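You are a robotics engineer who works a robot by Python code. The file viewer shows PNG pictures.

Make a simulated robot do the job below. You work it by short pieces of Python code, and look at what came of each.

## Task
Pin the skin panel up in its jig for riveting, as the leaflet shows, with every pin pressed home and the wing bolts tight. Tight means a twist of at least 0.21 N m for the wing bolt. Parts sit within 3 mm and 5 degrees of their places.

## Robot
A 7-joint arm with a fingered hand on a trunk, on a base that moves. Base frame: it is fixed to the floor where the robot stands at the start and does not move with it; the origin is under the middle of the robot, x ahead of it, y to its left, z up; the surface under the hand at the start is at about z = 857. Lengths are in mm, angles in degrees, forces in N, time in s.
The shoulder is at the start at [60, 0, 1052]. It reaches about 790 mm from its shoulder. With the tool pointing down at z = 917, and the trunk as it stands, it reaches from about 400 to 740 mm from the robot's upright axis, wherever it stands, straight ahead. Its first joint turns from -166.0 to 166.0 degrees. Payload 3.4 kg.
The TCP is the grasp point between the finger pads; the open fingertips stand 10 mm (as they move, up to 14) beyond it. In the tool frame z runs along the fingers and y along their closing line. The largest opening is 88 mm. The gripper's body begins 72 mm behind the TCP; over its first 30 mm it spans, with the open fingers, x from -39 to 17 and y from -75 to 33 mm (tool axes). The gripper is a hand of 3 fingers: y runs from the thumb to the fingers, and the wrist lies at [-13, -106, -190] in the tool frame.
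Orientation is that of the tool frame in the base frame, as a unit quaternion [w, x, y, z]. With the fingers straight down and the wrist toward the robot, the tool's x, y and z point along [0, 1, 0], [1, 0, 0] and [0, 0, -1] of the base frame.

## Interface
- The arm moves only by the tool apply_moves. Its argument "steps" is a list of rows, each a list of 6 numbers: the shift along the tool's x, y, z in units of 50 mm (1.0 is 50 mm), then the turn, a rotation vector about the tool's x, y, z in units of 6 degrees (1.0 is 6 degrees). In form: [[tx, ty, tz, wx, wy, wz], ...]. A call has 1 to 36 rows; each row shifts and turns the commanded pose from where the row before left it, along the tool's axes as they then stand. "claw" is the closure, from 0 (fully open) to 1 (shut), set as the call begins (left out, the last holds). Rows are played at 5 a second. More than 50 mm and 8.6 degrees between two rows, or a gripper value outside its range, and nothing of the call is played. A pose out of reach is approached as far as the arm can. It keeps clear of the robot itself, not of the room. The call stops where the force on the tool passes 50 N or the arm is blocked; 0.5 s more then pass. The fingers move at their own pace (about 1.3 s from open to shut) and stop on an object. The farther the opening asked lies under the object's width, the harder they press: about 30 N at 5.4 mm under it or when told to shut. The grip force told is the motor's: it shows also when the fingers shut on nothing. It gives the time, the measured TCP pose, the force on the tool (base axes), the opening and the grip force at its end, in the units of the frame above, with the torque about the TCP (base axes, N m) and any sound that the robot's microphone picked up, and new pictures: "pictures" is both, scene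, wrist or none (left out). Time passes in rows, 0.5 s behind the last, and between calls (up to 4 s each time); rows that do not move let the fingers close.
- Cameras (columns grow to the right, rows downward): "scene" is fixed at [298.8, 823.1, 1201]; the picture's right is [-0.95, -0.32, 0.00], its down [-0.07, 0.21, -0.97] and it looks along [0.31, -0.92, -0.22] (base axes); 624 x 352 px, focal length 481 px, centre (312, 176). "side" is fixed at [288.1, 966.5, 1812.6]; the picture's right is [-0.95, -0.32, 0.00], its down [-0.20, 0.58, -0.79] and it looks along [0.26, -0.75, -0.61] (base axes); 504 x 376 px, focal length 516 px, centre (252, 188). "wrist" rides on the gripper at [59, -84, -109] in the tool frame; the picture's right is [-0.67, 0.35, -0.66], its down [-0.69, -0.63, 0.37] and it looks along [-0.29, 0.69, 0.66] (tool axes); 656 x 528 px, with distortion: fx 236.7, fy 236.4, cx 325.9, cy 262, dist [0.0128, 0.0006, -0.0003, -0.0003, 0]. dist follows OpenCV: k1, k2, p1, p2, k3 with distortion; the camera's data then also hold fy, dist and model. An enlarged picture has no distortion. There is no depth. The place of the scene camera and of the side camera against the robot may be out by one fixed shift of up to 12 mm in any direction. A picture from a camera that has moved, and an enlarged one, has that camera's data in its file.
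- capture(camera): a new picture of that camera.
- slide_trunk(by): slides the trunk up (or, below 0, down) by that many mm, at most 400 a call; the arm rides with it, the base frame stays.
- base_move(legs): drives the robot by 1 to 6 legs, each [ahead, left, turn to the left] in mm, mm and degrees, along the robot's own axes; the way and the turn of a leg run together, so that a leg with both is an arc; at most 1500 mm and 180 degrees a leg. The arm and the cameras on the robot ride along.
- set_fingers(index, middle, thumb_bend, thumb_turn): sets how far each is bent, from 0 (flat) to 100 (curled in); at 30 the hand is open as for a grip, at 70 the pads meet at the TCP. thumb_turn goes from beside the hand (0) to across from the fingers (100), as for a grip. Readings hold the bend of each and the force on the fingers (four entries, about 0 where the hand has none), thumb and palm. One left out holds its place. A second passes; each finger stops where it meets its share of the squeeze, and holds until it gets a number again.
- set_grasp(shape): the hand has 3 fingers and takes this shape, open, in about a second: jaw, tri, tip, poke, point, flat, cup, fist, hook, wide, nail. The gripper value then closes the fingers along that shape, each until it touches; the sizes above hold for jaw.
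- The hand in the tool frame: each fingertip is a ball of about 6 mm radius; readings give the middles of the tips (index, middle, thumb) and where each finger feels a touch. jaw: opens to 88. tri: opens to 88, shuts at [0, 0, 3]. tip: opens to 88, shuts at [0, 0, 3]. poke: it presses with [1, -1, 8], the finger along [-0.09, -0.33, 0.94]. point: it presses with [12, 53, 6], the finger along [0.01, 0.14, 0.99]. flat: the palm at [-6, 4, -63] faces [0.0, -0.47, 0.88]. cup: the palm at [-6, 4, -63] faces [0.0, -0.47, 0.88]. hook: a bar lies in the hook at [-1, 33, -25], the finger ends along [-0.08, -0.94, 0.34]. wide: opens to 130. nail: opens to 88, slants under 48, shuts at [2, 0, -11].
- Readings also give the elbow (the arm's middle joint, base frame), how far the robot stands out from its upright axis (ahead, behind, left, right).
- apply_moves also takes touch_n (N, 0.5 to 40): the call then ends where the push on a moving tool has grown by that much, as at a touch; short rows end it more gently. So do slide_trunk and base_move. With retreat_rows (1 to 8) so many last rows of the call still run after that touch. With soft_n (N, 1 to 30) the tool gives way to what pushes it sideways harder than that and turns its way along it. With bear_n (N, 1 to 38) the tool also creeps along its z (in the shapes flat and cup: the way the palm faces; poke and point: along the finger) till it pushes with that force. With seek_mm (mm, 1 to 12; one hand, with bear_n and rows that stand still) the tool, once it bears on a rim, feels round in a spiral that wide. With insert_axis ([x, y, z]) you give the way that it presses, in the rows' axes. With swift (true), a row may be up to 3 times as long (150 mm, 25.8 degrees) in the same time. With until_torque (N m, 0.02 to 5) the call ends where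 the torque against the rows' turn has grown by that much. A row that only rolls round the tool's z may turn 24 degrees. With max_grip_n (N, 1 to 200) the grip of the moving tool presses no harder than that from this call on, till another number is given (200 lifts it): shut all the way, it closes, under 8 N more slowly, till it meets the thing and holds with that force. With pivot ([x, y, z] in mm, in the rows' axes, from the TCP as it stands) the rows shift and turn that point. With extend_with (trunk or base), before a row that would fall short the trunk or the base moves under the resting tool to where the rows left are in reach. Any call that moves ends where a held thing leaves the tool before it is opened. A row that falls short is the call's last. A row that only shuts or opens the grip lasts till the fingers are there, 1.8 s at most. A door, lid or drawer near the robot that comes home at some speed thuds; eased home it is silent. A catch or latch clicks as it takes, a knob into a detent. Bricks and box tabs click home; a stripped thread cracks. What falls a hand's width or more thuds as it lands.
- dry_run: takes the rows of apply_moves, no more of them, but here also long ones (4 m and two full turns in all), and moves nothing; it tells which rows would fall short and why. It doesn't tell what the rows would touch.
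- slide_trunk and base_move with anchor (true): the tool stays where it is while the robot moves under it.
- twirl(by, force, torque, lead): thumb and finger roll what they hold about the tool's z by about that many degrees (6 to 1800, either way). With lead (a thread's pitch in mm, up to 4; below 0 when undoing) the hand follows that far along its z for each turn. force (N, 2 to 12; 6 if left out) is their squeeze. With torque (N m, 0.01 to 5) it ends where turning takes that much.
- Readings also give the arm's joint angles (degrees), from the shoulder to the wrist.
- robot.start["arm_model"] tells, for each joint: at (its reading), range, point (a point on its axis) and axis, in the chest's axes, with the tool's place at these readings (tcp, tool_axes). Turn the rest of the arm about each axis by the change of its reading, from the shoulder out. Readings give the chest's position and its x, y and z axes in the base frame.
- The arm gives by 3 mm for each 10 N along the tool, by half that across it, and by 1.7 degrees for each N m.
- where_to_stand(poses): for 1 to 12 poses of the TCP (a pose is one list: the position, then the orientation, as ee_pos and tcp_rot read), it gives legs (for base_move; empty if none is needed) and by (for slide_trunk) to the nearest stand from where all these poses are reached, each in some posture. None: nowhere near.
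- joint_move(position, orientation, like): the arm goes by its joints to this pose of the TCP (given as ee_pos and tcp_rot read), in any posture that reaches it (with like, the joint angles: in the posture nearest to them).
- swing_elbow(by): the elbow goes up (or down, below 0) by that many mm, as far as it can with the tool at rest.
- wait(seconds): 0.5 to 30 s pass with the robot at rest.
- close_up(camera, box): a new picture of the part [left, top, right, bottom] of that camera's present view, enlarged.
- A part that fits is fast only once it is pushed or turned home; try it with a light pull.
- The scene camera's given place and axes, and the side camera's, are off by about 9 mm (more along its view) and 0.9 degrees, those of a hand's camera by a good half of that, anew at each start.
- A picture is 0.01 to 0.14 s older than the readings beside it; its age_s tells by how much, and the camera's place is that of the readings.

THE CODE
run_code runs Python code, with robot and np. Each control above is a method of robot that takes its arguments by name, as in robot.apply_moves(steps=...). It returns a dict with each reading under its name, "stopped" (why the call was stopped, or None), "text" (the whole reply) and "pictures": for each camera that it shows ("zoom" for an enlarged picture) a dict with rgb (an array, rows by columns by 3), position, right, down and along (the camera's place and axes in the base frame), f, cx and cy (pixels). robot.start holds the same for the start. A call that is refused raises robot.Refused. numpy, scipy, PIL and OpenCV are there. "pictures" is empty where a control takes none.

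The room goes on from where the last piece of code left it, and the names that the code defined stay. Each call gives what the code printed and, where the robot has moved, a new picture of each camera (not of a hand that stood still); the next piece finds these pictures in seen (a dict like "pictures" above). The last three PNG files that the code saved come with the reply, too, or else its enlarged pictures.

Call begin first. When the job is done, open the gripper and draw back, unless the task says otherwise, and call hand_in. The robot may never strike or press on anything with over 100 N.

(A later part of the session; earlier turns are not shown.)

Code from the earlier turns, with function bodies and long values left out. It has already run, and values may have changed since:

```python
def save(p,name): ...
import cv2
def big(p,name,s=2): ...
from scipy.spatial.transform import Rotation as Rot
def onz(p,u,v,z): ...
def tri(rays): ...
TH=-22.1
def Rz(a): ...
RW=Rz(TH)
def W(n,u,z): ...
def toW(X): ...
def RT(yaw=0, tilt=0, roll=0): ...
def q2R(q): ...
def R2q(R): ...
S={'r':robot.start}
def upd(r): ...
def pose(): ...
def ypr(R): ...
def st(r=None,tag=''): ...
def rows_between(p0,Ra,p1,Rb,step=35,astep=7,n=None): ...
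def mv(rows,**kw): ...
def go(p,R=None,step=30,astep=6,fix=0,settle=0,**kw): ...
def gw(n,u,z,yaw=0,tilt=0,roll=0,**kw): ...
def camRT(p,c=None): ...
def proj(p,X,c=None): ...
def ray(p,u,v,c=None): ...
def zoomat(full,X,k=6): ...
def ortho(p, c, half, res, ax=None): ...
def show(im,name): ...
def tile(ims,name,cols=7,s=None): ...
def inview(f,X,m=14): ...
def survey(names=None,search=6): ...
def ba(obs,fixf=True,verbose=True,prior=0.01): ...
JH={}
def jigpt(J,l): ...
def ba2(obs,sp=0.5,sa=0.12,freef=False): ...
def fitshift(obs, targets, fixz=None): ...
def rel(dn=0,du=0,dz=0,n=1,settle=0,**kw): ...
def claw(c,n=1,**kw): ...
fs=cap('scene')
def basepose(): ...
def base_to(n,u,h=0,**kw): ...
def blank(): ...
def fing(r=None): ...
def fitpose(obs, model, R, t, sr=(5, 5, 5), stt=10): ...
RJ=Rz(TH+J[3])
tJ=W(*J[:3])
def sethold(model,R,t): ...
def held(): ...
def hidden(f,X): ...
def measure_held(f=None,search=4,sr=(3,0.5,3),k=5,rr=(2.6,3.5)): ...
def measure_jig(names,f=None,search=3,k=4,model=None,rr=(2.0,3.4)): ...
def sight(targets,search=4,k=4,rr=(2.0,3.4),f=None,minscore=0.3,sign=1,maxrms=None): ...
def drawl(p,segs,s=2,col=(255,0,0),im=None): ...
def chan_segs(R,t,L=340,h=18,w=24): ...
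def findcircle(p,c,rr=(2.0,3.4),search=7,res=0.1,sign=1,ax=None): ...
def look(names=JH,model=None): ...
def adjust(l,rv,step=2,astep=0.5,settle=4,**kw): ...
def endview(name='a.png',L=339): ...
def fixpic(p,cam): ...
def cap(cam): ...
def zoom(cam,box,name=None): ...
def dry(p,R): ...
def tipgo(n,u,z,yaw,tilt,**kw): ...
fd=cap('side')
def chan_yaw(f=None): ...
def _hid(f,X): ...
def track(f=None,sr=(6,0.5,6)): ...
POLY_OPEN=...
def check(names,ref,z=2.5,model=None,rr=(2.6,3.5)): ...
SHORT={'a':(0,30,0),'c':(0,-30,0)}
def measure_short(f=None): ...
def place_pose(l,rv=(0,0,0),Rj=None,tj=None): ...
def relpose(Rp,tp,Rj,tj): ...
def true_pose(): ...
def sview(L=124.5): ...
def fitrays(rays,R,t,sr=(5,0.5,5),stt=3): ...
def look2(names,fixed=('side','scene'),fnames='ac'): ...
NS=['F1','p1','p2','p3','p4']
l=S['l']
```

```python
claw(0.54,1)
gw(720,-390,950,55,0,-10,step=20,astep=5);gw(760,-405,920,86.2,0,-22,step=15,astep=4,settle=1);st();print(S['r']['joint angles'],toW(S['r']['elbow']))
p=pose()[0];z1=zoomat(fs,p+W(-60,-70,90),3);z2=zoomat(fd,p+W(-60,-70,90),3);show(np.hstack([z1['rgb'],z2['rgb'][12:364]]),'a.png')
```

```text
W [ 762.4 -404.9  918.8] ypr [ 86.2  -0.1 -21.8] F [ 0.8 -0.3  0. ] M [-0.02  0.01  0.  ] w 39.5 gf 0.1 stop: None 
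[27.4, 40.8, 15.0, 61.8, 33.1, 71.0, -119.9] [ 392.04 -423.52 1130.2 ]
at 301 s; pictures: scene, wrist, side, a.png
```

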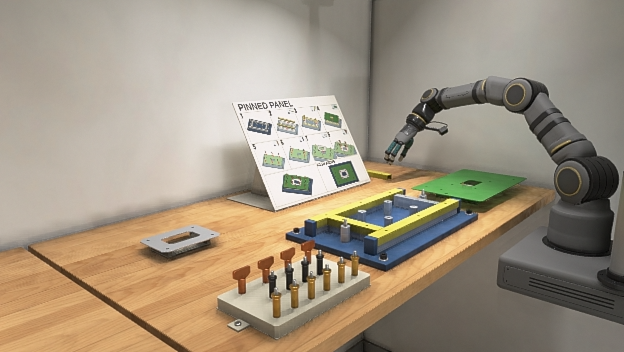

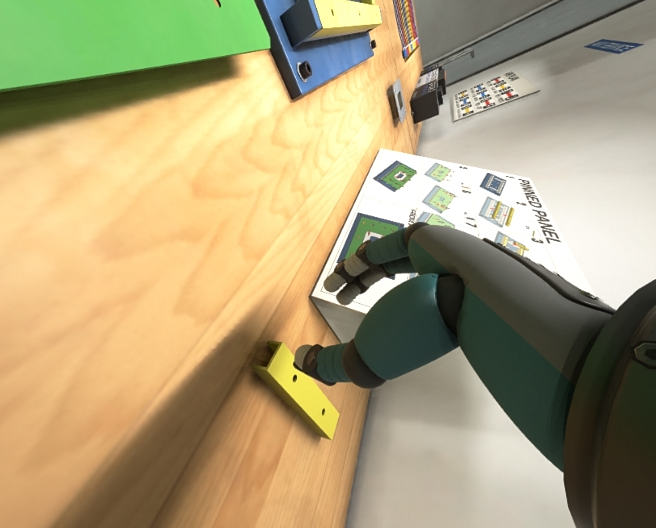

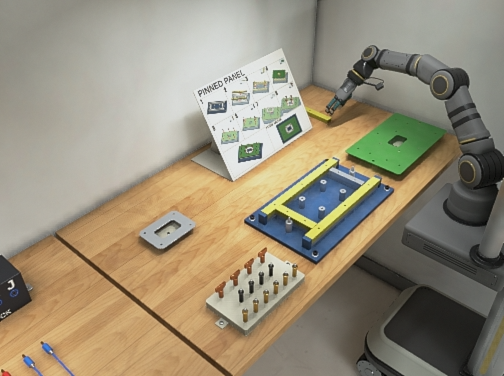

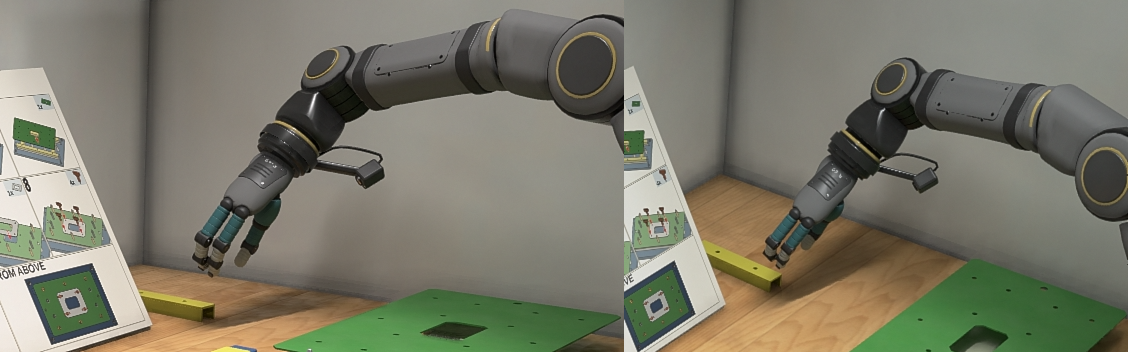

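```python
sethold(SHORT,Rz(TH+86.2),W(853.5,-425.5,867.5));Rp,tp=measure_held(search=5,sr=(0.1,0.1,3),rr=(2.7,3.3));print(toW(tp),np.degrees(Rot.from_matrix(RW.T@Rp).as_rotvec()))
w=toW(tp+Rp@np.array([0,34,0]));print(w)
gw(w[0],w[1],893,86.2,0,-22,step=12,touch_n=6);st()
r=gw(w[0],w[1],862,86.2,0,-22,step=3,touch_n=3);st();fing()
p=pose()[0];z1=zoomat(fs,p,6);z2=zoomat(fd,p,6);show(np.hstack([z1['rgb'],z2['rgb'][12:364]]),'a.png')
```

```text
held ['a', 'c'] t_tool [-66.47 -13.25  82.85] rms 0.003
[ 853.87 -424.52  866.7 ] [ 0.01  0.   86.2 ]
[ 819.95 -422.26  866.7 ]
 W [ 816.4 -421.6  893.7] ypr [ 86.2  -0.1 -21.8] F [0.4 0.5 0.6] M [ 0.   -0.01  0.04] w 39.5 gf 0.1 stop: None 
 W [ 821.9 -422.6  861.7] ypr [ 86.1   0.2 -22.3] F [ 1.1 -0.3 -0.2] M [-0.    0.05  0.01] w 39.5 gf 0.1 stop: None 
   tips [[4.9, 25.8, 3.1], [-9.0, 26.4, 2.1], [0.1, -27.8, 2.9]] ff [0.0, 0.0, 0.0, 0.1, 0.0, 0.0] touch None bend [51.0, 52.0, 52.0, 100.0]
at 308 s; pictures: scene, wrist, side, a.png
```

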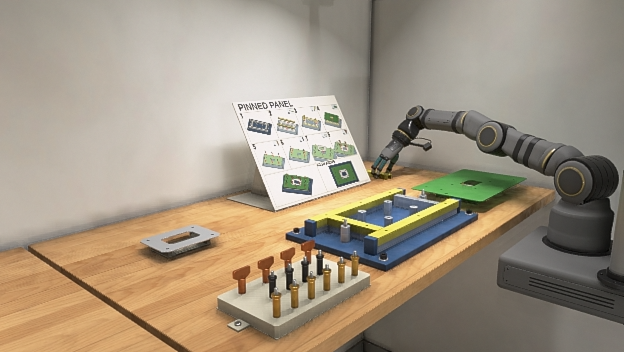

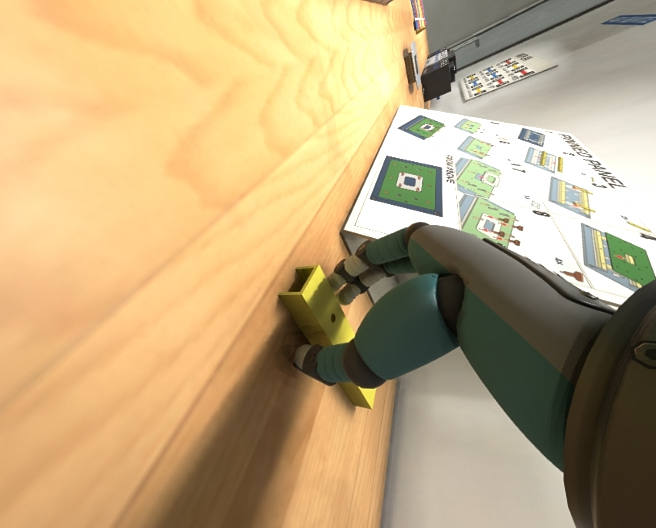

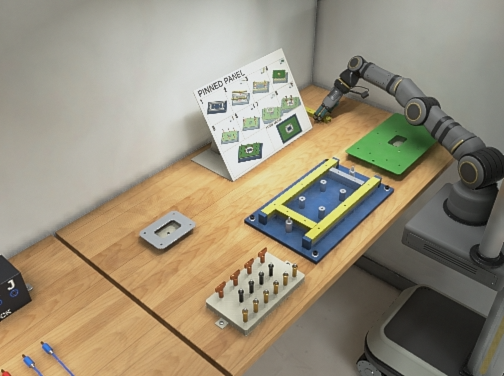

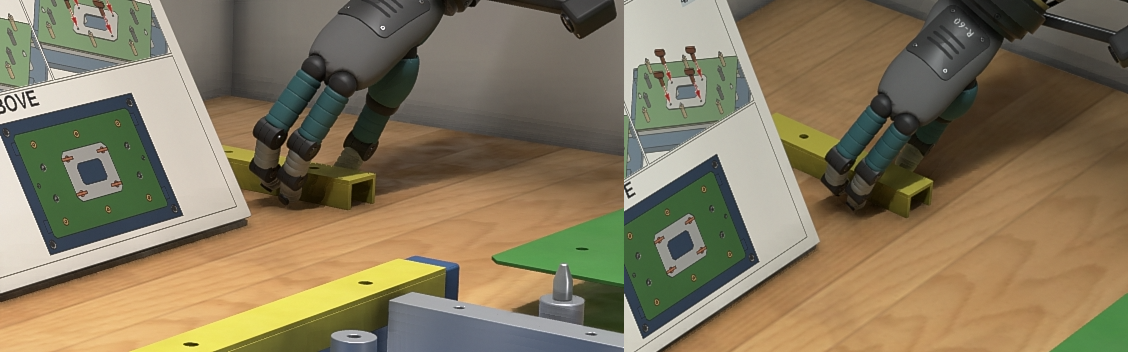

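```python
r=claw(1,5,max_grip_n=12);st();fing()
rel(dn=-5,dz=10,n=3);rel(dn=-30,dz=15,n=4,settle=1);st()
z1=zoomat(fs,pose()[0],5)
gw(715,-415,890,86,0,-22,step=12)
gw(705,-400,890,0,0,-22,step=12,astep=4,settle=1);st()
z2=zoomat(fs,pose()[0],5)
show(np.hstack([z1['rgb'],z2['rgb']]),'a.png')
```

```text
W [ 821.9 -422.5  861.9] ypr [ 86.1   0.2 -22.3] F [0.4 0.3 0.9] M [0.04 0.03 0.  ] w 20.0 gf 12.4 stop: None 
   tips [[5.2, 15.8, 2.4], [-9.8, 16.2, 3.1], [-0.6, -16.7, 2.1]] ff [8.1, 3.6, 0.0, 0.0, 10.7, 0.2] touch [[5.6, 12.7, 3.8], [-8.8, 11.6, 3.1], [-0.3, -12.3, 2.4]] bend [62.0, 61.0, 61.0, 100.0]
 W [ 786.3 -422.4  886.7] ypr [ 86.1   0.2 -22.3] F [-0.7  0.2 -0.9] M [-0.04  0.    0.02] w 20.0 gf 11.8 stop: None 
 W [ 706.1 -399.7  890. ] ypr [  0.    0.  -21.9] F [-0.3  0.1 -0.5] M [0.03 0.01 0.04] w 20.9 gf 11.8 stop: None
at 318 s; pictures: scene, wrist, side, a.png
```

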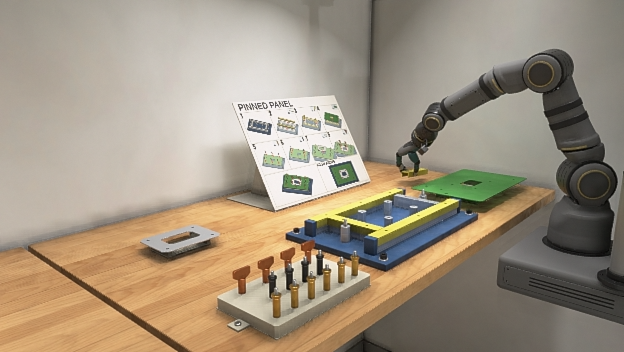

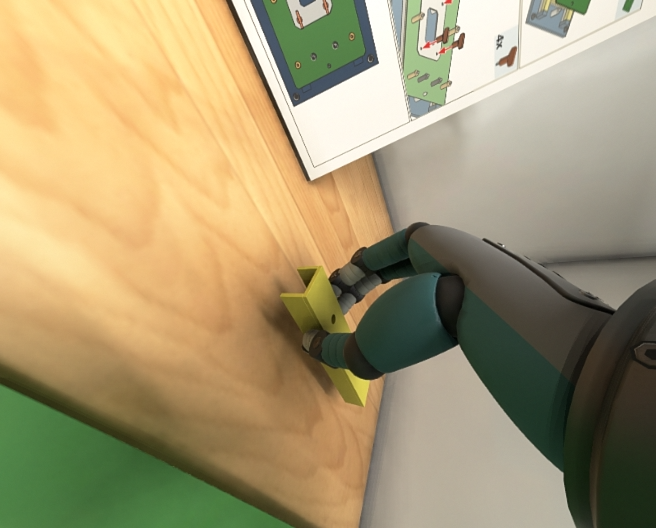

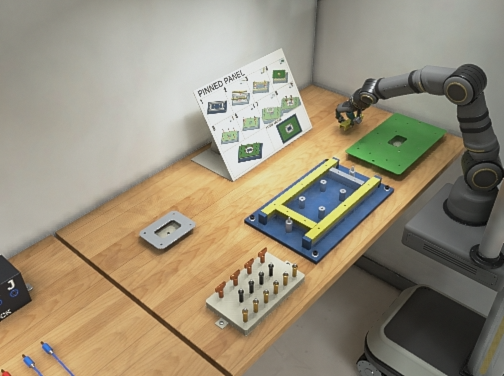

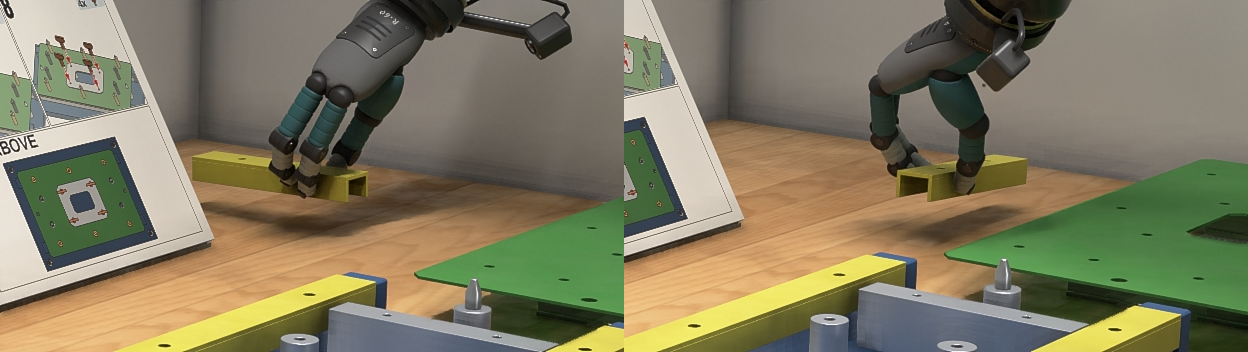

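```python
rel(dz=-18,n=3);r=rel(dz=-14,n=10,touch_n=3);st()
claw(0.56,3);rel(dz=42,n=4)
gw(705,-459,905,0,0,0,step=15,astep=4,settle=1);st()
sethold(SHORT,Rz(TH),W(705,-433,867.5));Rp,tp=measure_held(search=9,sr=(0.1,0.1,5),rr=(2.7,3.3));print(toW(tp),np.degrees(Rot.from_matrix(RW.T@Rp).as_rotvec()))
show(np.hstack(S['ims']),'a.png')
```

```text
STOPPED stopped in row 10: the force on the tool changed by as much as was asked; the commanded pose now lies on the row's line, as far along as the tool got
 W [ 706.9 -401.3  861.7] ypr [  0.1  -0.1 -21.9] F [0.7 0.9 0.8] M [ 0.03  0.   -0.01] w 19.7 gf 12.1 stop: stopped in row 10: the force on the tool changed by as much as was asked; the commanded pose now lies on the row's line, as far along as the tool got 
 W [ 704.6 -457.6  906.3] ypr [-0.1  0.1  0.1] F [ 0.  -0.5  0. ] M [ 0.    0.02 -0.01] w 38.2 gf 0.1 stop: None 
held ['a', 'c'] t_tool [25.82 -0.12 38.56] rms 0.001
[ 704.54 -431.72  867.79] [-0.    0.   -0.51]
at 327 s; pictures: scene, wrist, side, a.png
```

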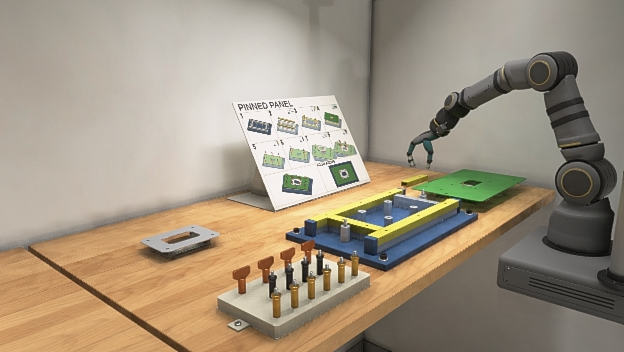

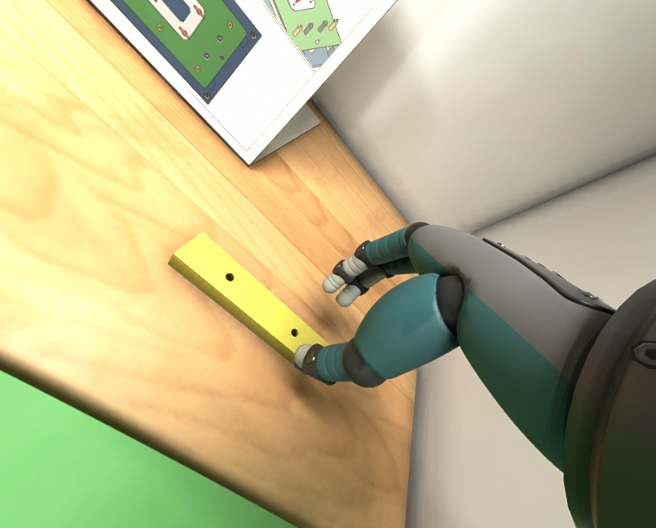

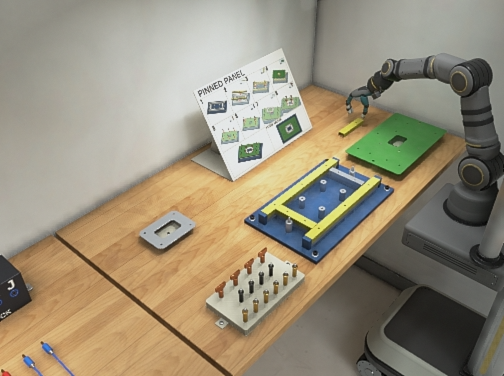

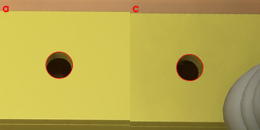

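```python
w=toW(tp+Rp@np.array([0,-27,0]))
r=gw(w[0],w[1],862.5,-0.5,0,step=3,touch_n=3);st()
sethold(SHORT,Rp,tp);measure_held(search=4,sr=(0.1,0.1,5),rr=(2.7,3.3))
r=claw(1,5,max_grip_n=12);st();fing()
rel(dz=8,n=2);rel(dz=70,n=5)
gw(690,-370,985,0,0,step=20)
base_to(20,-280);st()
gw(560,-220,980,50,0,step=15,astep=3);gw(560,-150,980,90,0,step=15,astep=3,settle=3)
go(*place_pose((0,-119.5,42),(0,10,0)),step=10,astep=2,settle=3);st();print(S['r']['joint angles'])
NS=['F3','F2','F1','p1','p3','p4']
look2(NS);sview()
```

```text
W [ 706.1 -459.8  862. ] ypr [-0.3  0.1  0.2] F [ 0.3  0.3 -0.5] M [0.02 0.01 0.02] w 38.2 gf 0.0 stop: None 
held ['a', 'c'] t_tool [27.63 -1.47 -5.14] rms 0.001
 W [ 706.1 -459.9  861.8] ypr [-0.6  0.1  0.1] F [-0.4 -0.2 -0.1] M [ 0.02  0.02 -0.01] w 19.7 gf 11.5 stop: None 
   tips [[4.9, 14.1, 3.2], [-9.8, 15.1, 3.0], [-0.5, -17.2, 2.4]] ff [7.9, 3.2, 0.0, 0.1, 11.0, 0.1] touch [[4.7, 11.0, 3.4], [-9.0, 11.0, 2.9], [-0.9, -12.6, 2.2]] bend [63.0, 62.0, 60.0, 100.0]
base [  19.5 -281.    -0.3] None
 W [ 553.  -312.3  986. ] ypr [-0.1 -0.2 -0.3] F [0.5 0.  0.2] M [-0.01 -0.01  0.03] w 18.1 gf 12.1 stop: None 
 W [ 560.1 -123.2  935.6] ypr [90.1 -9.7 -0. ] F [ 0.1  0.  -0.5] M [-0.03  0.01  0.03] w 18.6 gf 12.1 stop: None 
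[-8.2, 38.0, 4.0, 58.1, 24.8, 79.6, -82.9]
jig ['F3', 'F2', 'F1', 'p1', 'p3'] shift [-0.14 -0.08  0.45] rot [-0.06  0.01 -0.04] rms 0.029
held [28.7  -0.62 -2.85] {'wa': 0.01, 'wc': 0.0, 'sidea': 0.09}
REL [   0.31 -119.24   41.46] [-5.2  9.8  0.1]
at 348 s; pictures: scene, wrist, side, a.png
```

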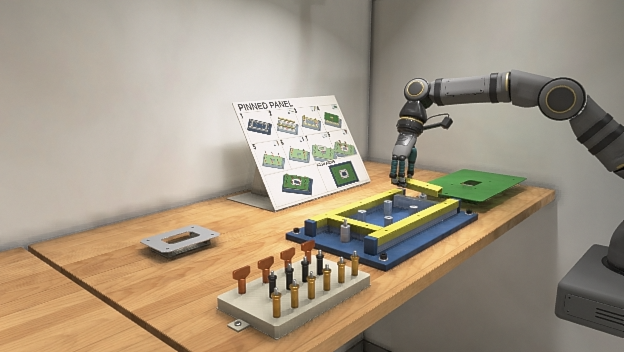

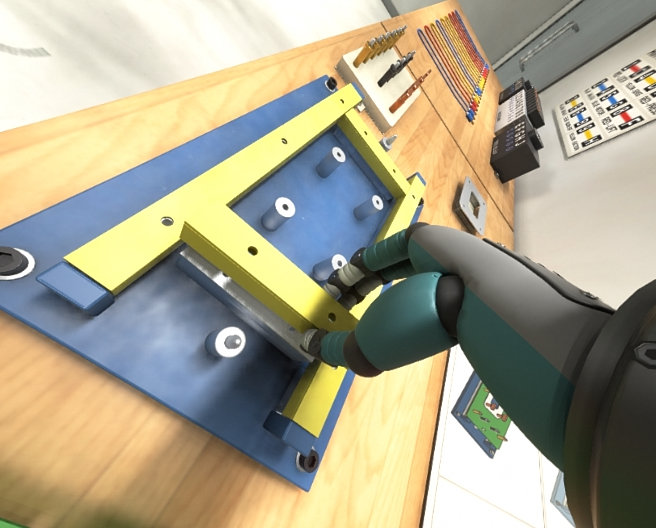

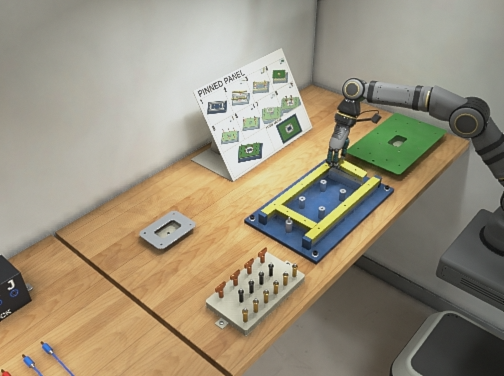

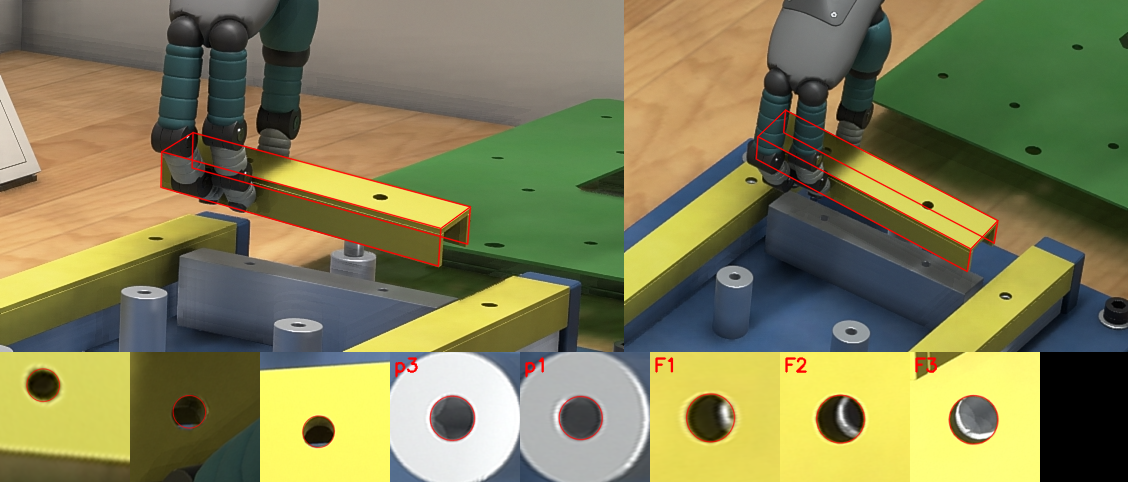

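```python
adjust((0,-119.5,30),(0,10,0),astep=1);look2(NS)
adjust((0,-119.5,23),(0,10,0),astep=1);look2(NS)
l,rv=S['l'],S['rv']
if abs(rv[0])<1 and abs(rv[2])<1.5:
    adjust((0,-119.5,13),(0,10,0),step=1,settle=0,touch_n=3);st();look2(NS)
sview()
```

```text
jig ['F3', 'F2', 'F1', 'p1', 'p3'] shift [0.69 0.02 0.27] rot [ 0.01 -0.02 -0.07] rms 0.023
held [28.79 -0.93 -3.18] {'wa': 0.03, 'wc': 0.0, 'sidea': 0.07, 'scenea': 0.16}
REL [  -0.03 -120.01   31.59] [ 0.64 10.05  0.94]
jig ['F3', 'F2', 'F1', 'p1', 'p3'] shift [-0.77 -0.1  -0.22] rot [ 0.01  0.01 -0.11] rms 0.022
held [28.79 -0.95 -3.18] {'wa': 0.02, 'wc': 0.0, 'sidea': 0.04, 'scenea': 0.1}
REL [  -0.09 -119.28   22.85] [-0.01 10.14 -0.24]
 W [ 560.  -123.6  903. ] ypr [89.3 -9.9  4.5] F [-0.3 -1.1  2.4] M [-0.04  0.02  0.  ] w 19.4 gf 11.8 stop: None 
jig ['F3', 'F2', 'p1', 'p3'] shift [ 0.2   0.29 -1.87] rot [-0.05 -0.   -0.01] rms 0.01
held [28.8  -1.01 -3.57] {'wa': 0.03, 'wc': 0.0, 'sidea': 0.05, 'scenea': 0.16}
REL [   0.13 -119.39   14.14] [ 0.26 10.16 -0.41]
at 354 s; pictures: scene, wrist, side, a.png
```

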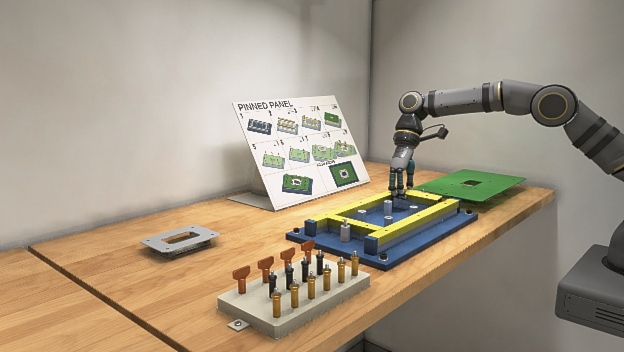

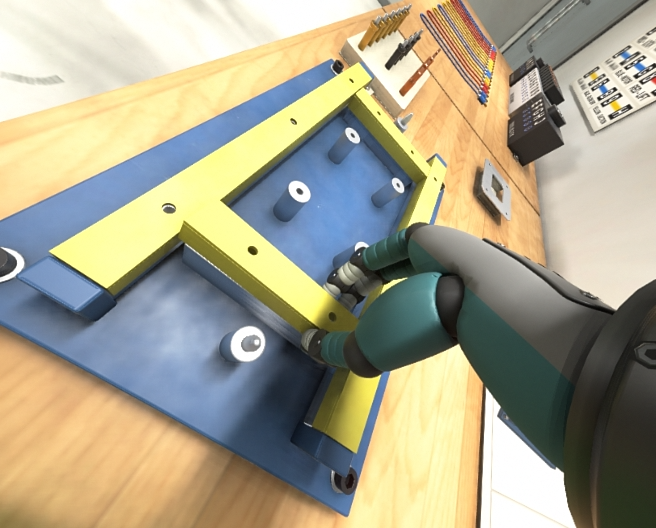

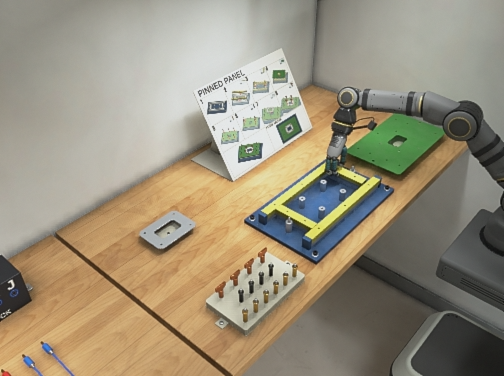

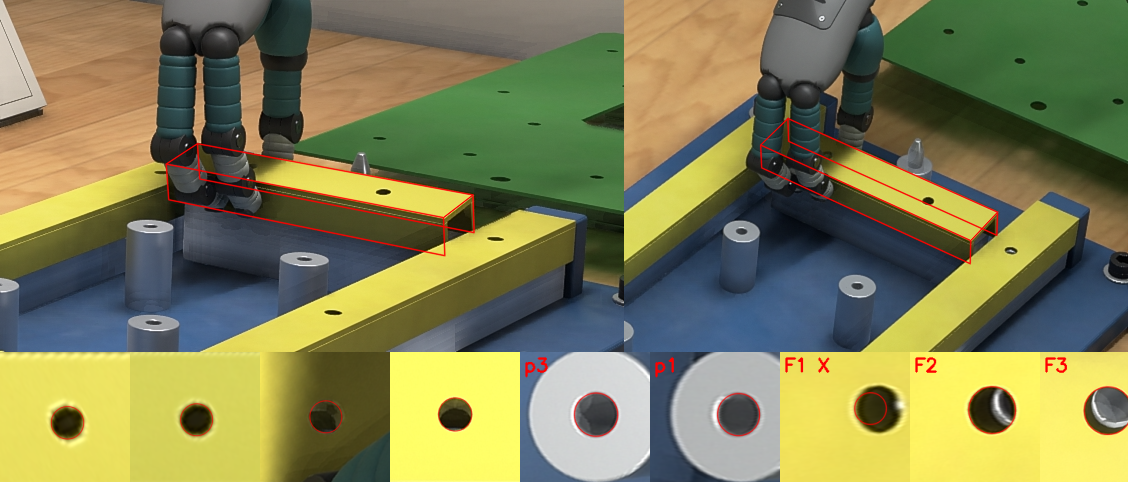

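```python
r=rel(du=-3.7,n=5,settle=2);st();look2(NS)
l=S['l']
if l[2]<14.5 and abs(l[1]+122.4)<0.9:
    adjust((0,-125,10.5),(0,0,0),step=1,astep=1,settle=1,touch_n=8);st()
    r=rel(dz=-12,n=12,touch_n=6);st();look2(NS)
sview()
```

```text
W [ 559.1 -127.9  903.9] ypr [89.3 -9.9  4.5] F [-1.5  0.7 -1.3] M [0.   0.02 0.06] w 19.8 gf 12.8 stop: None 
jig ['F3', 'F2', 'F1', 'p1', 'p3'] shift [-0.16 -0.95  0.6 ] rot [ 0.1  -0.01 -0.07] rms 0.018
held [28.16 -1.08 -3.7 ] {'wa': 0.02, 'sidea': 0.01, 'scenea': 0.14}
REL [   0.3  -122.46   12.97] [ 0.7  10.13 -0.02]
 W [ 559.1 -128.6  899.9] ypr [89.4  0.1  4.1] F [-0.   2.2 -1.1] M [ 0.01  0.01 -0.01] w 20.5 gf 11.6 stop: None 
STOPPED stopped in row 12: the force on the tool changed by as much as was asked; the commanded pose now lies on the row's line, as far along as the tool got
 W [ 558.7 -128.1  891.2] ypr [89.5  0.1  4.2] F [-1.1  1.4  2.1] M [ 0.01 -0.01 -0.01] w 20.6 gf 11.9 stop: stopped in row 12: the force on the tool changed by as much as was asked; the commanded pose now lies on the row's line, as far along as the tool got 
jig ['F3', 'F2', 'F1', 'p1', 'p3'] shift [-0.36  0.48 -1.41] rot [-0.    0.02 -0.03] rms 0.032
held [28.43 -1.11 -3.82] {'wa': 0.03, 'sidea': 0.02, 'scenea': 0.21}
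REL [  -0.21 -125.27    2.01] [1.   0.08 0.21]
at 362 s; pictures: scene, wrist, side, a.png
```

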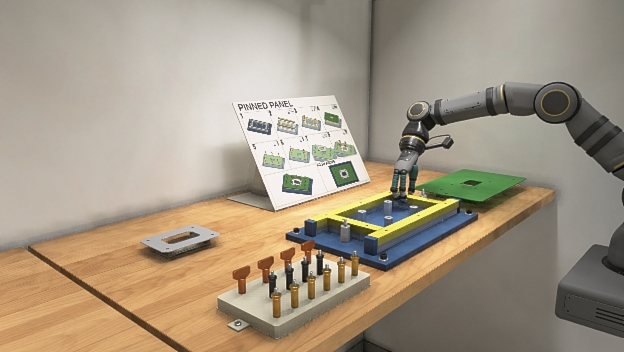

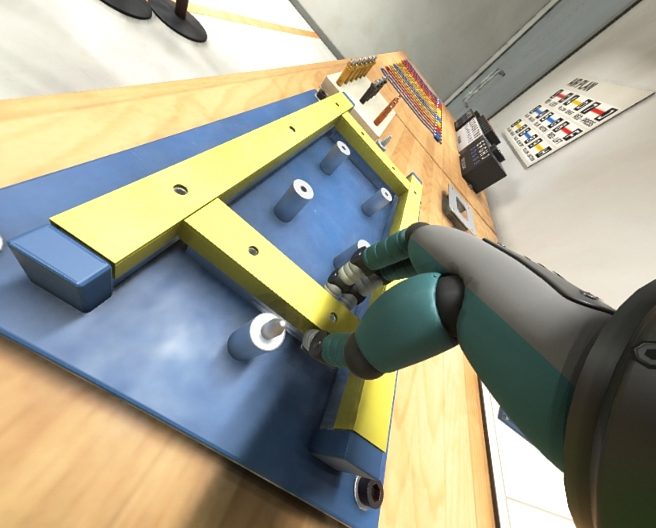

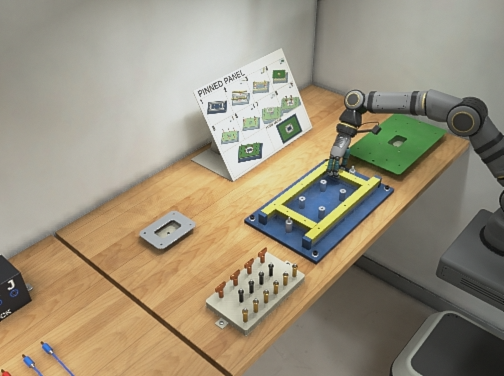

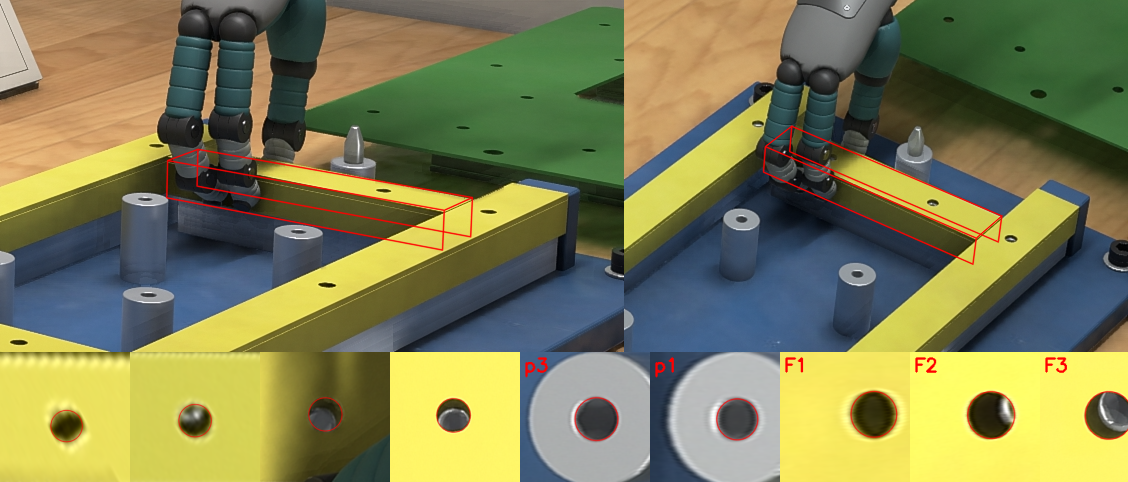

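```python
claw(0.6,3);rel(dz=25,n=3);rel(dz=60,n=2)
gw(540,-100,1020,40,0,step=25,astep=5);base_to(0,-120);gw(520,-20,1060,0,0,settle=1)
for k in ('sL1','sL2','sR1','sR2'): JH[k]=(JH[k][0],JH[k][1],2.5)
JN={k:(round(v[0]/1)*1.0,round(v[1])*1.0,2.5) for k,v in JH.items()};print(JN)
check(['F1','F2','F3','B1','B2','B3','sL1','sL2','sR1','sR2'],['p1','p2','p3','p4'],model=JN,rr=(2.7,3.4));ims=S['ims']
f=cap('wrist');Rj,tj=measure_jig(['p1','p2','p3','p4'],f)
for s in (1,-1):
    for cam,ff,(R_,t_) in (('side',fd,(RJ,tJ)),('wrist',f,(Rj,tj))):
        X=t_+R_@np.array([0,157*s,2.5]);z=zoomat(ff,X,6);d=findcircle(z,X,rr=(8,10),search=3,sign=-1);print(s,cam,R_.T@(d['X']-t_),d['r'],d['score']);ims.append(cv2.resize(d['vis'],(130,130)))
tile(ims,'a.png',cols=7)
z1=zoomat(fs,tJ+RJ@[0,157,10],6);z2=zoomat(fs,tJ+RJ@[0,-157,10],6)
def vseg(X,h): return [(X,X+np.array([0,0,h]))]
show(np.hstack([drawl(z1,vseg(tJ+RJ@[0,157,2.5],16),s=1),drawl(z2,vseg(tJ+RJ@[0,-157,2.5],16),s=1)]),'b.png')
```

```text
base [  -0.1 -122.8   -0.6] None
{'F1': (-75.0, 125.0, 2.5), 'F2': (-75.0, 0.0, 2.5), 'F3': (-75.0, -125.0, 2.5), 'B1': (75.0, 125.0, 2.5), 'B2': (75.0, 0.0, 2.5), 'B3': (75.0, -125.0, 2.5), 'sL1': (-30.0, 125.0, 2.5), 'sL2': (30.0, 125.0, 2.5), 'sR1': (-30.0, -125.0, 2.5), 'sR2': (30.0, -125.0, 2.5), 'p1': (-34.0, 52.0, 2.5), 'p2': (34.0, 52.0, 2.5), 'p3': (-34.0, -52.0, 2.5), 'p4': (34.0, -52.0, 2.5)}
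jig ['p1', 'p2', 'p3', 'p4'] shift [ 0.07  0.84 -0.72] rot [ 0.02  0.01 -0.08] rms 0.009
F2 [-0.29  0.08 -0.  ] 3.14
F3 [-0.31  0.12 -0.  ] 3.12
B1 [ 0.35 -0.36  0.  ] 3.1
B2 [ 0.31 -0.38  0.  ] 3.1
sL1 [ 0.29 -0.23  0.  ] 2.96
sL2 [ 0.33 -0.31  0.  ] 2.93
sR1 [-0.27 -0.29  0.  ] 2.91
sR2 [-0.28 -0.25  0.  ] 2.89
jig ['p1', 'p2', 'p3', 'p4'] shift [ 0.07  0.85 -0.72] rot [ 0.02  0.01 -0.08] rms 0.007
1 side [  0.15 155.72   2.5 ] 9.084997827956162 0.5900946310008492
1 wrist [ -0.06 155.99   2.5 ] 8.435161752337967 0.7123923053021597
-1 side [   0.02 -155.6     2.5 ] 8.692231735570287 0.44285254068840585
-1 wrist [   0.02 -156.18    2.5 ] 8.90301377964707 0.5451232140277784
at 372 s; pictures: scene, wrist, side, a.png, b.png
```

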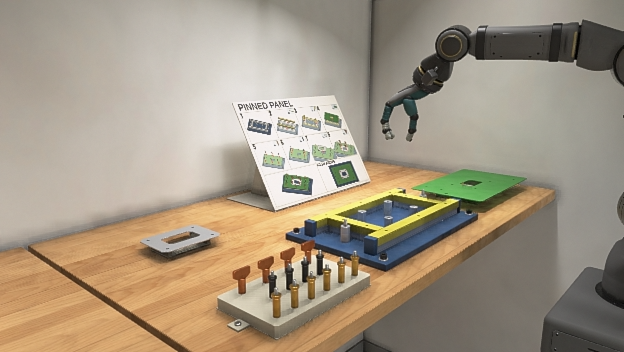

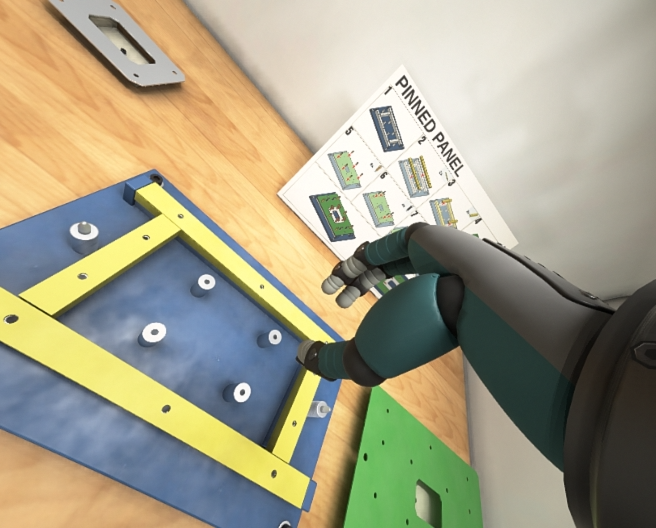

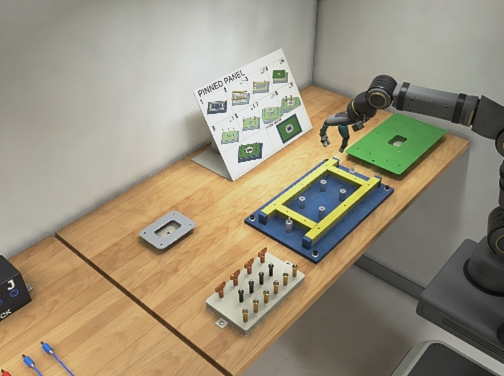

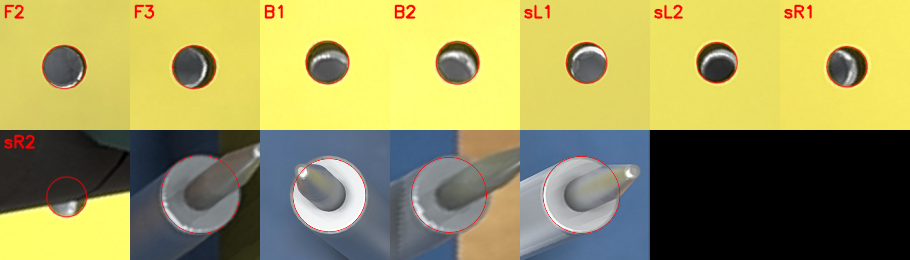

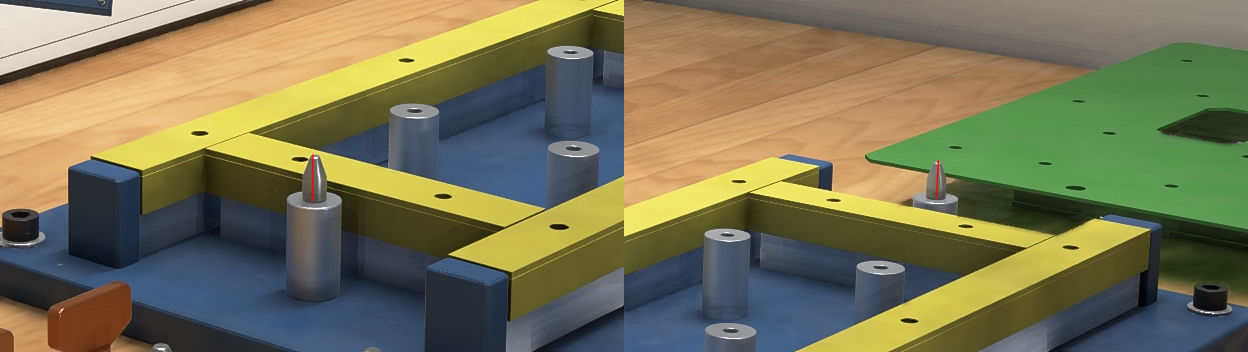

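```python
JH.update(sL1=(-29.7,124.75,2.5),sL2=(30.3,124.7,2.5),sR1=(-30.3,-125.3,2.5),sR2=(29.7,-125.3,2.5))
base_to(-20,-330);gw(480,-440,1075,0,0,settle=1);st()
f=cap('wrist');im,_=ortho(f,W(520,-427,882.8),(120,200),0.35);show(im,'a.png')
z=zoomat(fd,W(520,-427,882),4);im,_=ortho(z,W(520,-427,882.8),(120,200),0.35);show(im,'b.png')
```

```text
base [ -20.4 -324.2   -0.5] None
 W [ 479.7 -440.8 1073.6] ypr [-0.1  0.3 -0. ] F [ 0.9 -0.4  0.2] M [-0.01 -0.02 -0.03] w 34.2 gf 0.1 stop: None
at 377 s; pictures: scene, wrist, side, a.png, b.png
```

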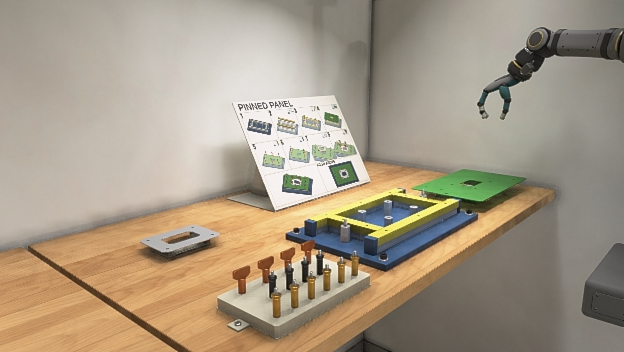

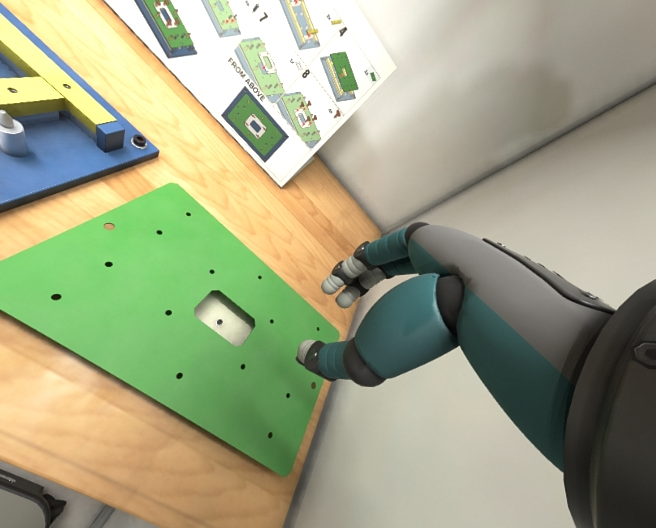

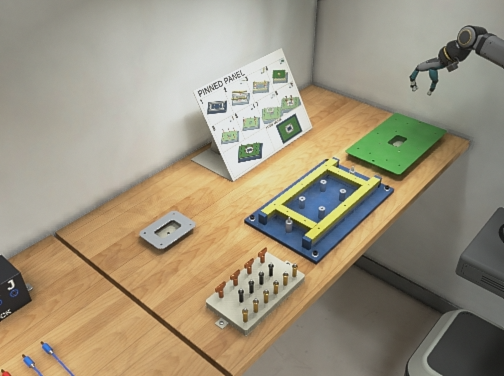

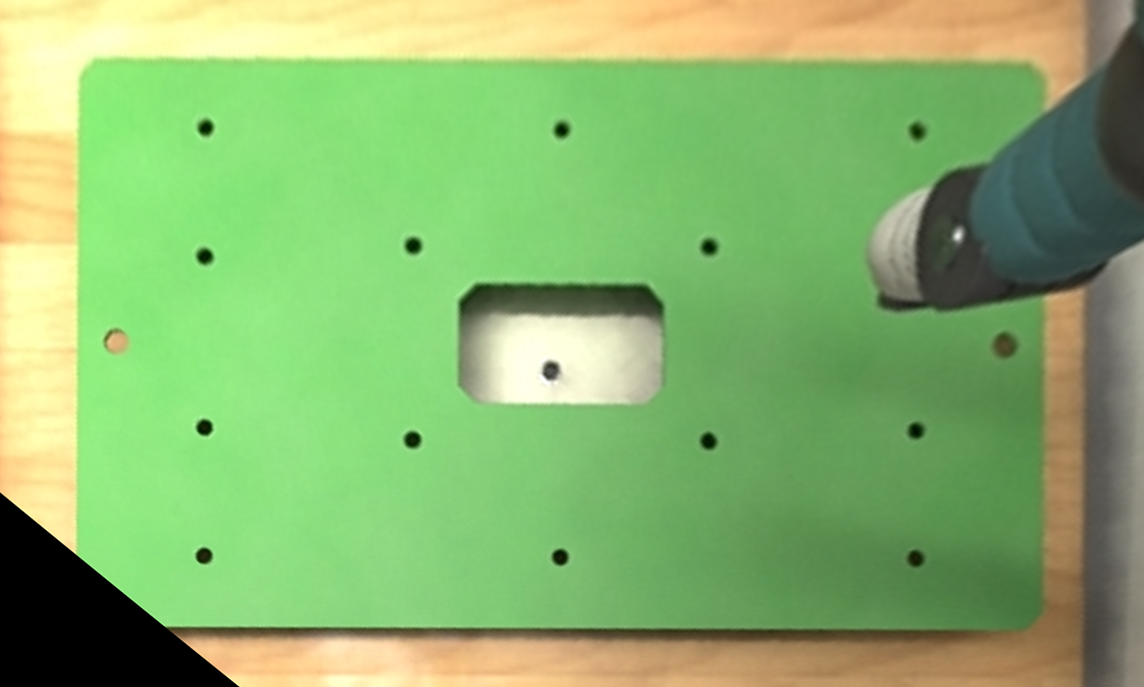

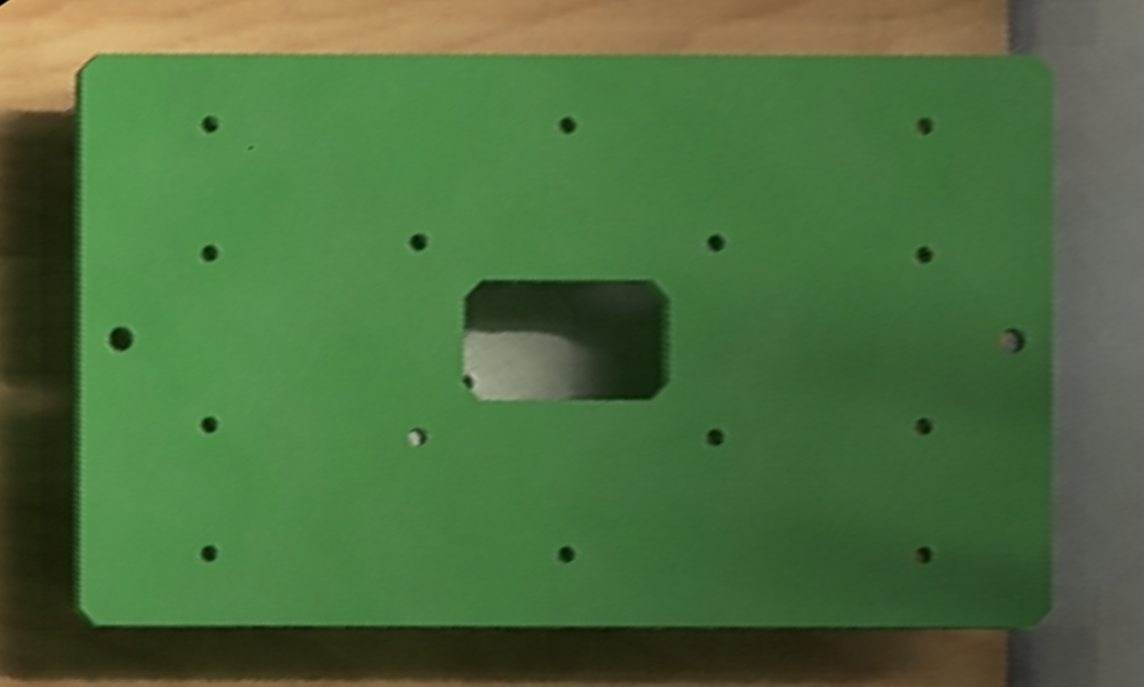

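```python
SK={k:(v[0],v[1],0) for k,v in JN.items()}
r=upd(robot.set_grasp(shape='wide'))
for c in (0.2,0.28,0.35,0.4): r=claw(c,3);print(c,r['grip_width'],r['fingertips'])
claw(0.27,3);fing()
gw(460,-423,935,0,0,step=20,settle=1);st();print(S['r']['joint angles'])
POLY=POLY_OPEN
f=cap('wrist');Rs,ts=Rz(TH-0.2),W(520,-423,882.5)
T={k:ts+Rs@np.array(v) for k,v in SK.items()};T={k:X for k,X in T.items() if not _hid(f,X)}
o=sight(T,f=f,rr=(2.6,3.4),search=5);Rs,ts,e=fitpose(o,SK,Rs,ts,sr=(0.3,0.3,2),stt=3);print(list(o),toW(ts),np.degrees(Rot.from_matrix(RW.T@Rs).as_rotvec()),e,[round(d['r'],2) for d in o.values()])
z=zoomat(fs,pose()[0],5);save(z,'a.png')
```

```text
0.2 103.7 [[5.3, 57.7, -2.6], [-9.0, 59.3, -1.4], [-0.2, -58.0, -2.8]]
0.28 91.3 [[5.3, 53.2, 1.3], [-9.0, 52.1, 2.2], [0.2, -53.2, -0.5]]
0.35 84.0 [[4.6, 43.8, 4.0], [-9.6, 48.6, 3.0], [-0.3, -49.7, 1.8]]
0.4 77.3 [[5.5, 44.0, 3.7], [-8.8, 45.0, 2.1], [-0.3, -44.9, 3.6]]
   tips [[4.4, 48.7, 2.3], [-9.0, 53.2, 1.0], [0.5, -53.1, 0.1]] ff [0.0, 0.0, 0.0, 0.0, 0.0, 0.0] touch None bend [30.0, 28.0, 38.0, 98.0]
 W [ 460.8 -421.8  935.1] ypr [-0.2 -0.3 -0.1] F [-0.2 -0.2 -0.1] M [0.02 0.03 0.01] w 92.2 gf 0.0 stop: None 
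[-1.8, -0.3, -20.2, 113.1, 20.2, 33.7, -32.3]
['F1', 'F2', 'F3', 'B1', 'B2', 'sL1', 'sL2', 'p1', 'p2', 'p4'] [ 519.54 -424.56  882.96] [-0.   -0.09 -0.05] 0.10448195358459003 [np.float64(2.94), np.float64(2.94), np.float64(2.92), np.float64(3.24), np.float64(2.58), np.float64(2.94), np.float64(2.92), np.float64(3.04), np.float64(3.03), np.float64(3.02)]
at 387 s; pictures: scene, wrist, side, a.png
```

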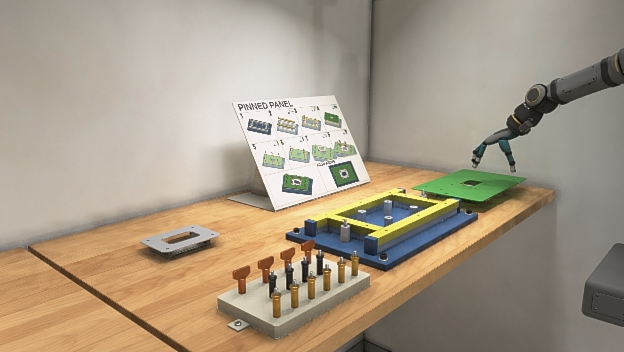

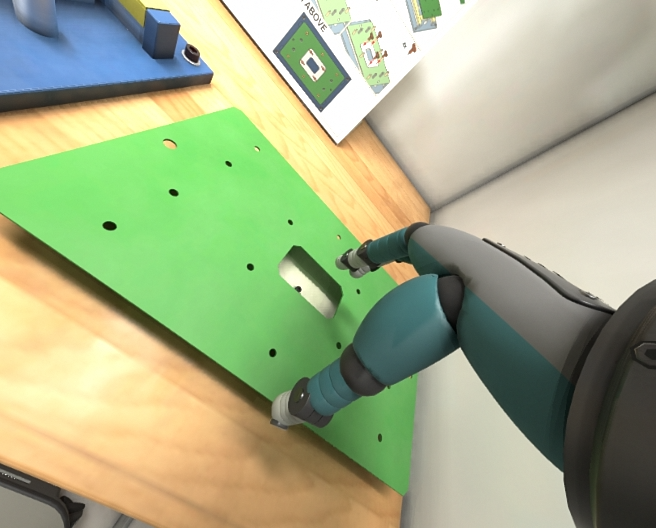

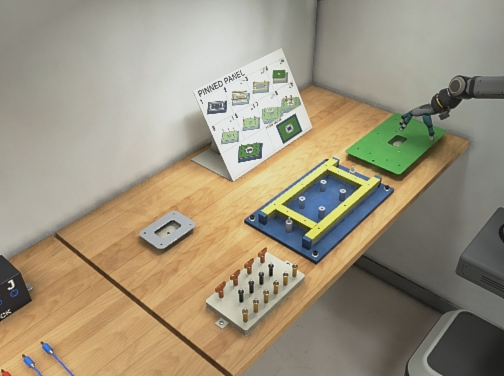

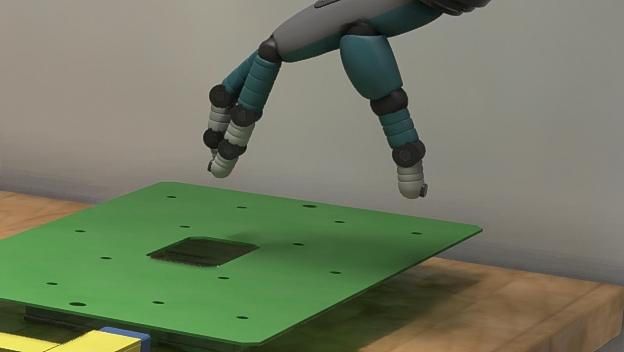

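```python
claw(0.22,4);fing()
w=toW(ts+Rs@np.array([-60.5,1.0,0]));print(w)
gw(w[0],w[1],900,0,0,step=10);r=gw(w[0],w[1],880,0,0,step=2,touch_n=3);st();fing()
z1=zoomat(fs,pose()[0],6)
if not r['stopped']:
    r=claw(1,6,max_grip_n=15);st();fing()
z2=zoomat(fs,pose()[0],6);show(np.hstack([z1['rgb'],z2['rgb']]),'a.png')
```

```text
tips [[5.7, 52.9, 1.2], [-8.6, 56.7, -0.1], [-0.4, -56.7, -1.8]] ff [0.1, 0.0, 0.0, 0.0, 0.0, 0.0] touch None bend [26.0, 26.0, 7.0, 98.0]
[ 459.04 -423.51  882.87]
 W [ 458.4 -425.   883.3] ypr [-0.2  0.2  0. ] F [-0.2 -0.6 -0.2] M [-0.01 -0.02  0.  ] w 97.3 gf 0.1 stop: None 
   tips [[5.7, 52.9, 1.2], [-8.6, 56.7, -0.1], [-0.4, -56.7, -1.8]] ff [0.0, 0.0, 0.0, 0.1, 0.0, 0.0] touch None bend [26.0, 26.0, 7.0, 98.0]
 W [ 458.5 -424.9  883.7] ypr [-0.2  0.3  0.1] F [ 1.  -1.   2.3] M [ 0.01 -0.17 -0.02] w 77.8 gf 15.0 stop: None 
   tips [[5.5, 43.9, 3.6], [-8.6, 44.3, 2.7], [0.2, -43.2, 3.8]] ff [10.3, 5.5, 0.0, 0.0, 14.2, 0.1] touch [[5.0, 40.2, 1.0], [-8.1, 39.7, 3.0], [0.0, -39.1, 1.6]] bend [34.0, 36.0, 35.0, 98.0]
at 394 s; pictures: scene, wrist, side, a.png
```

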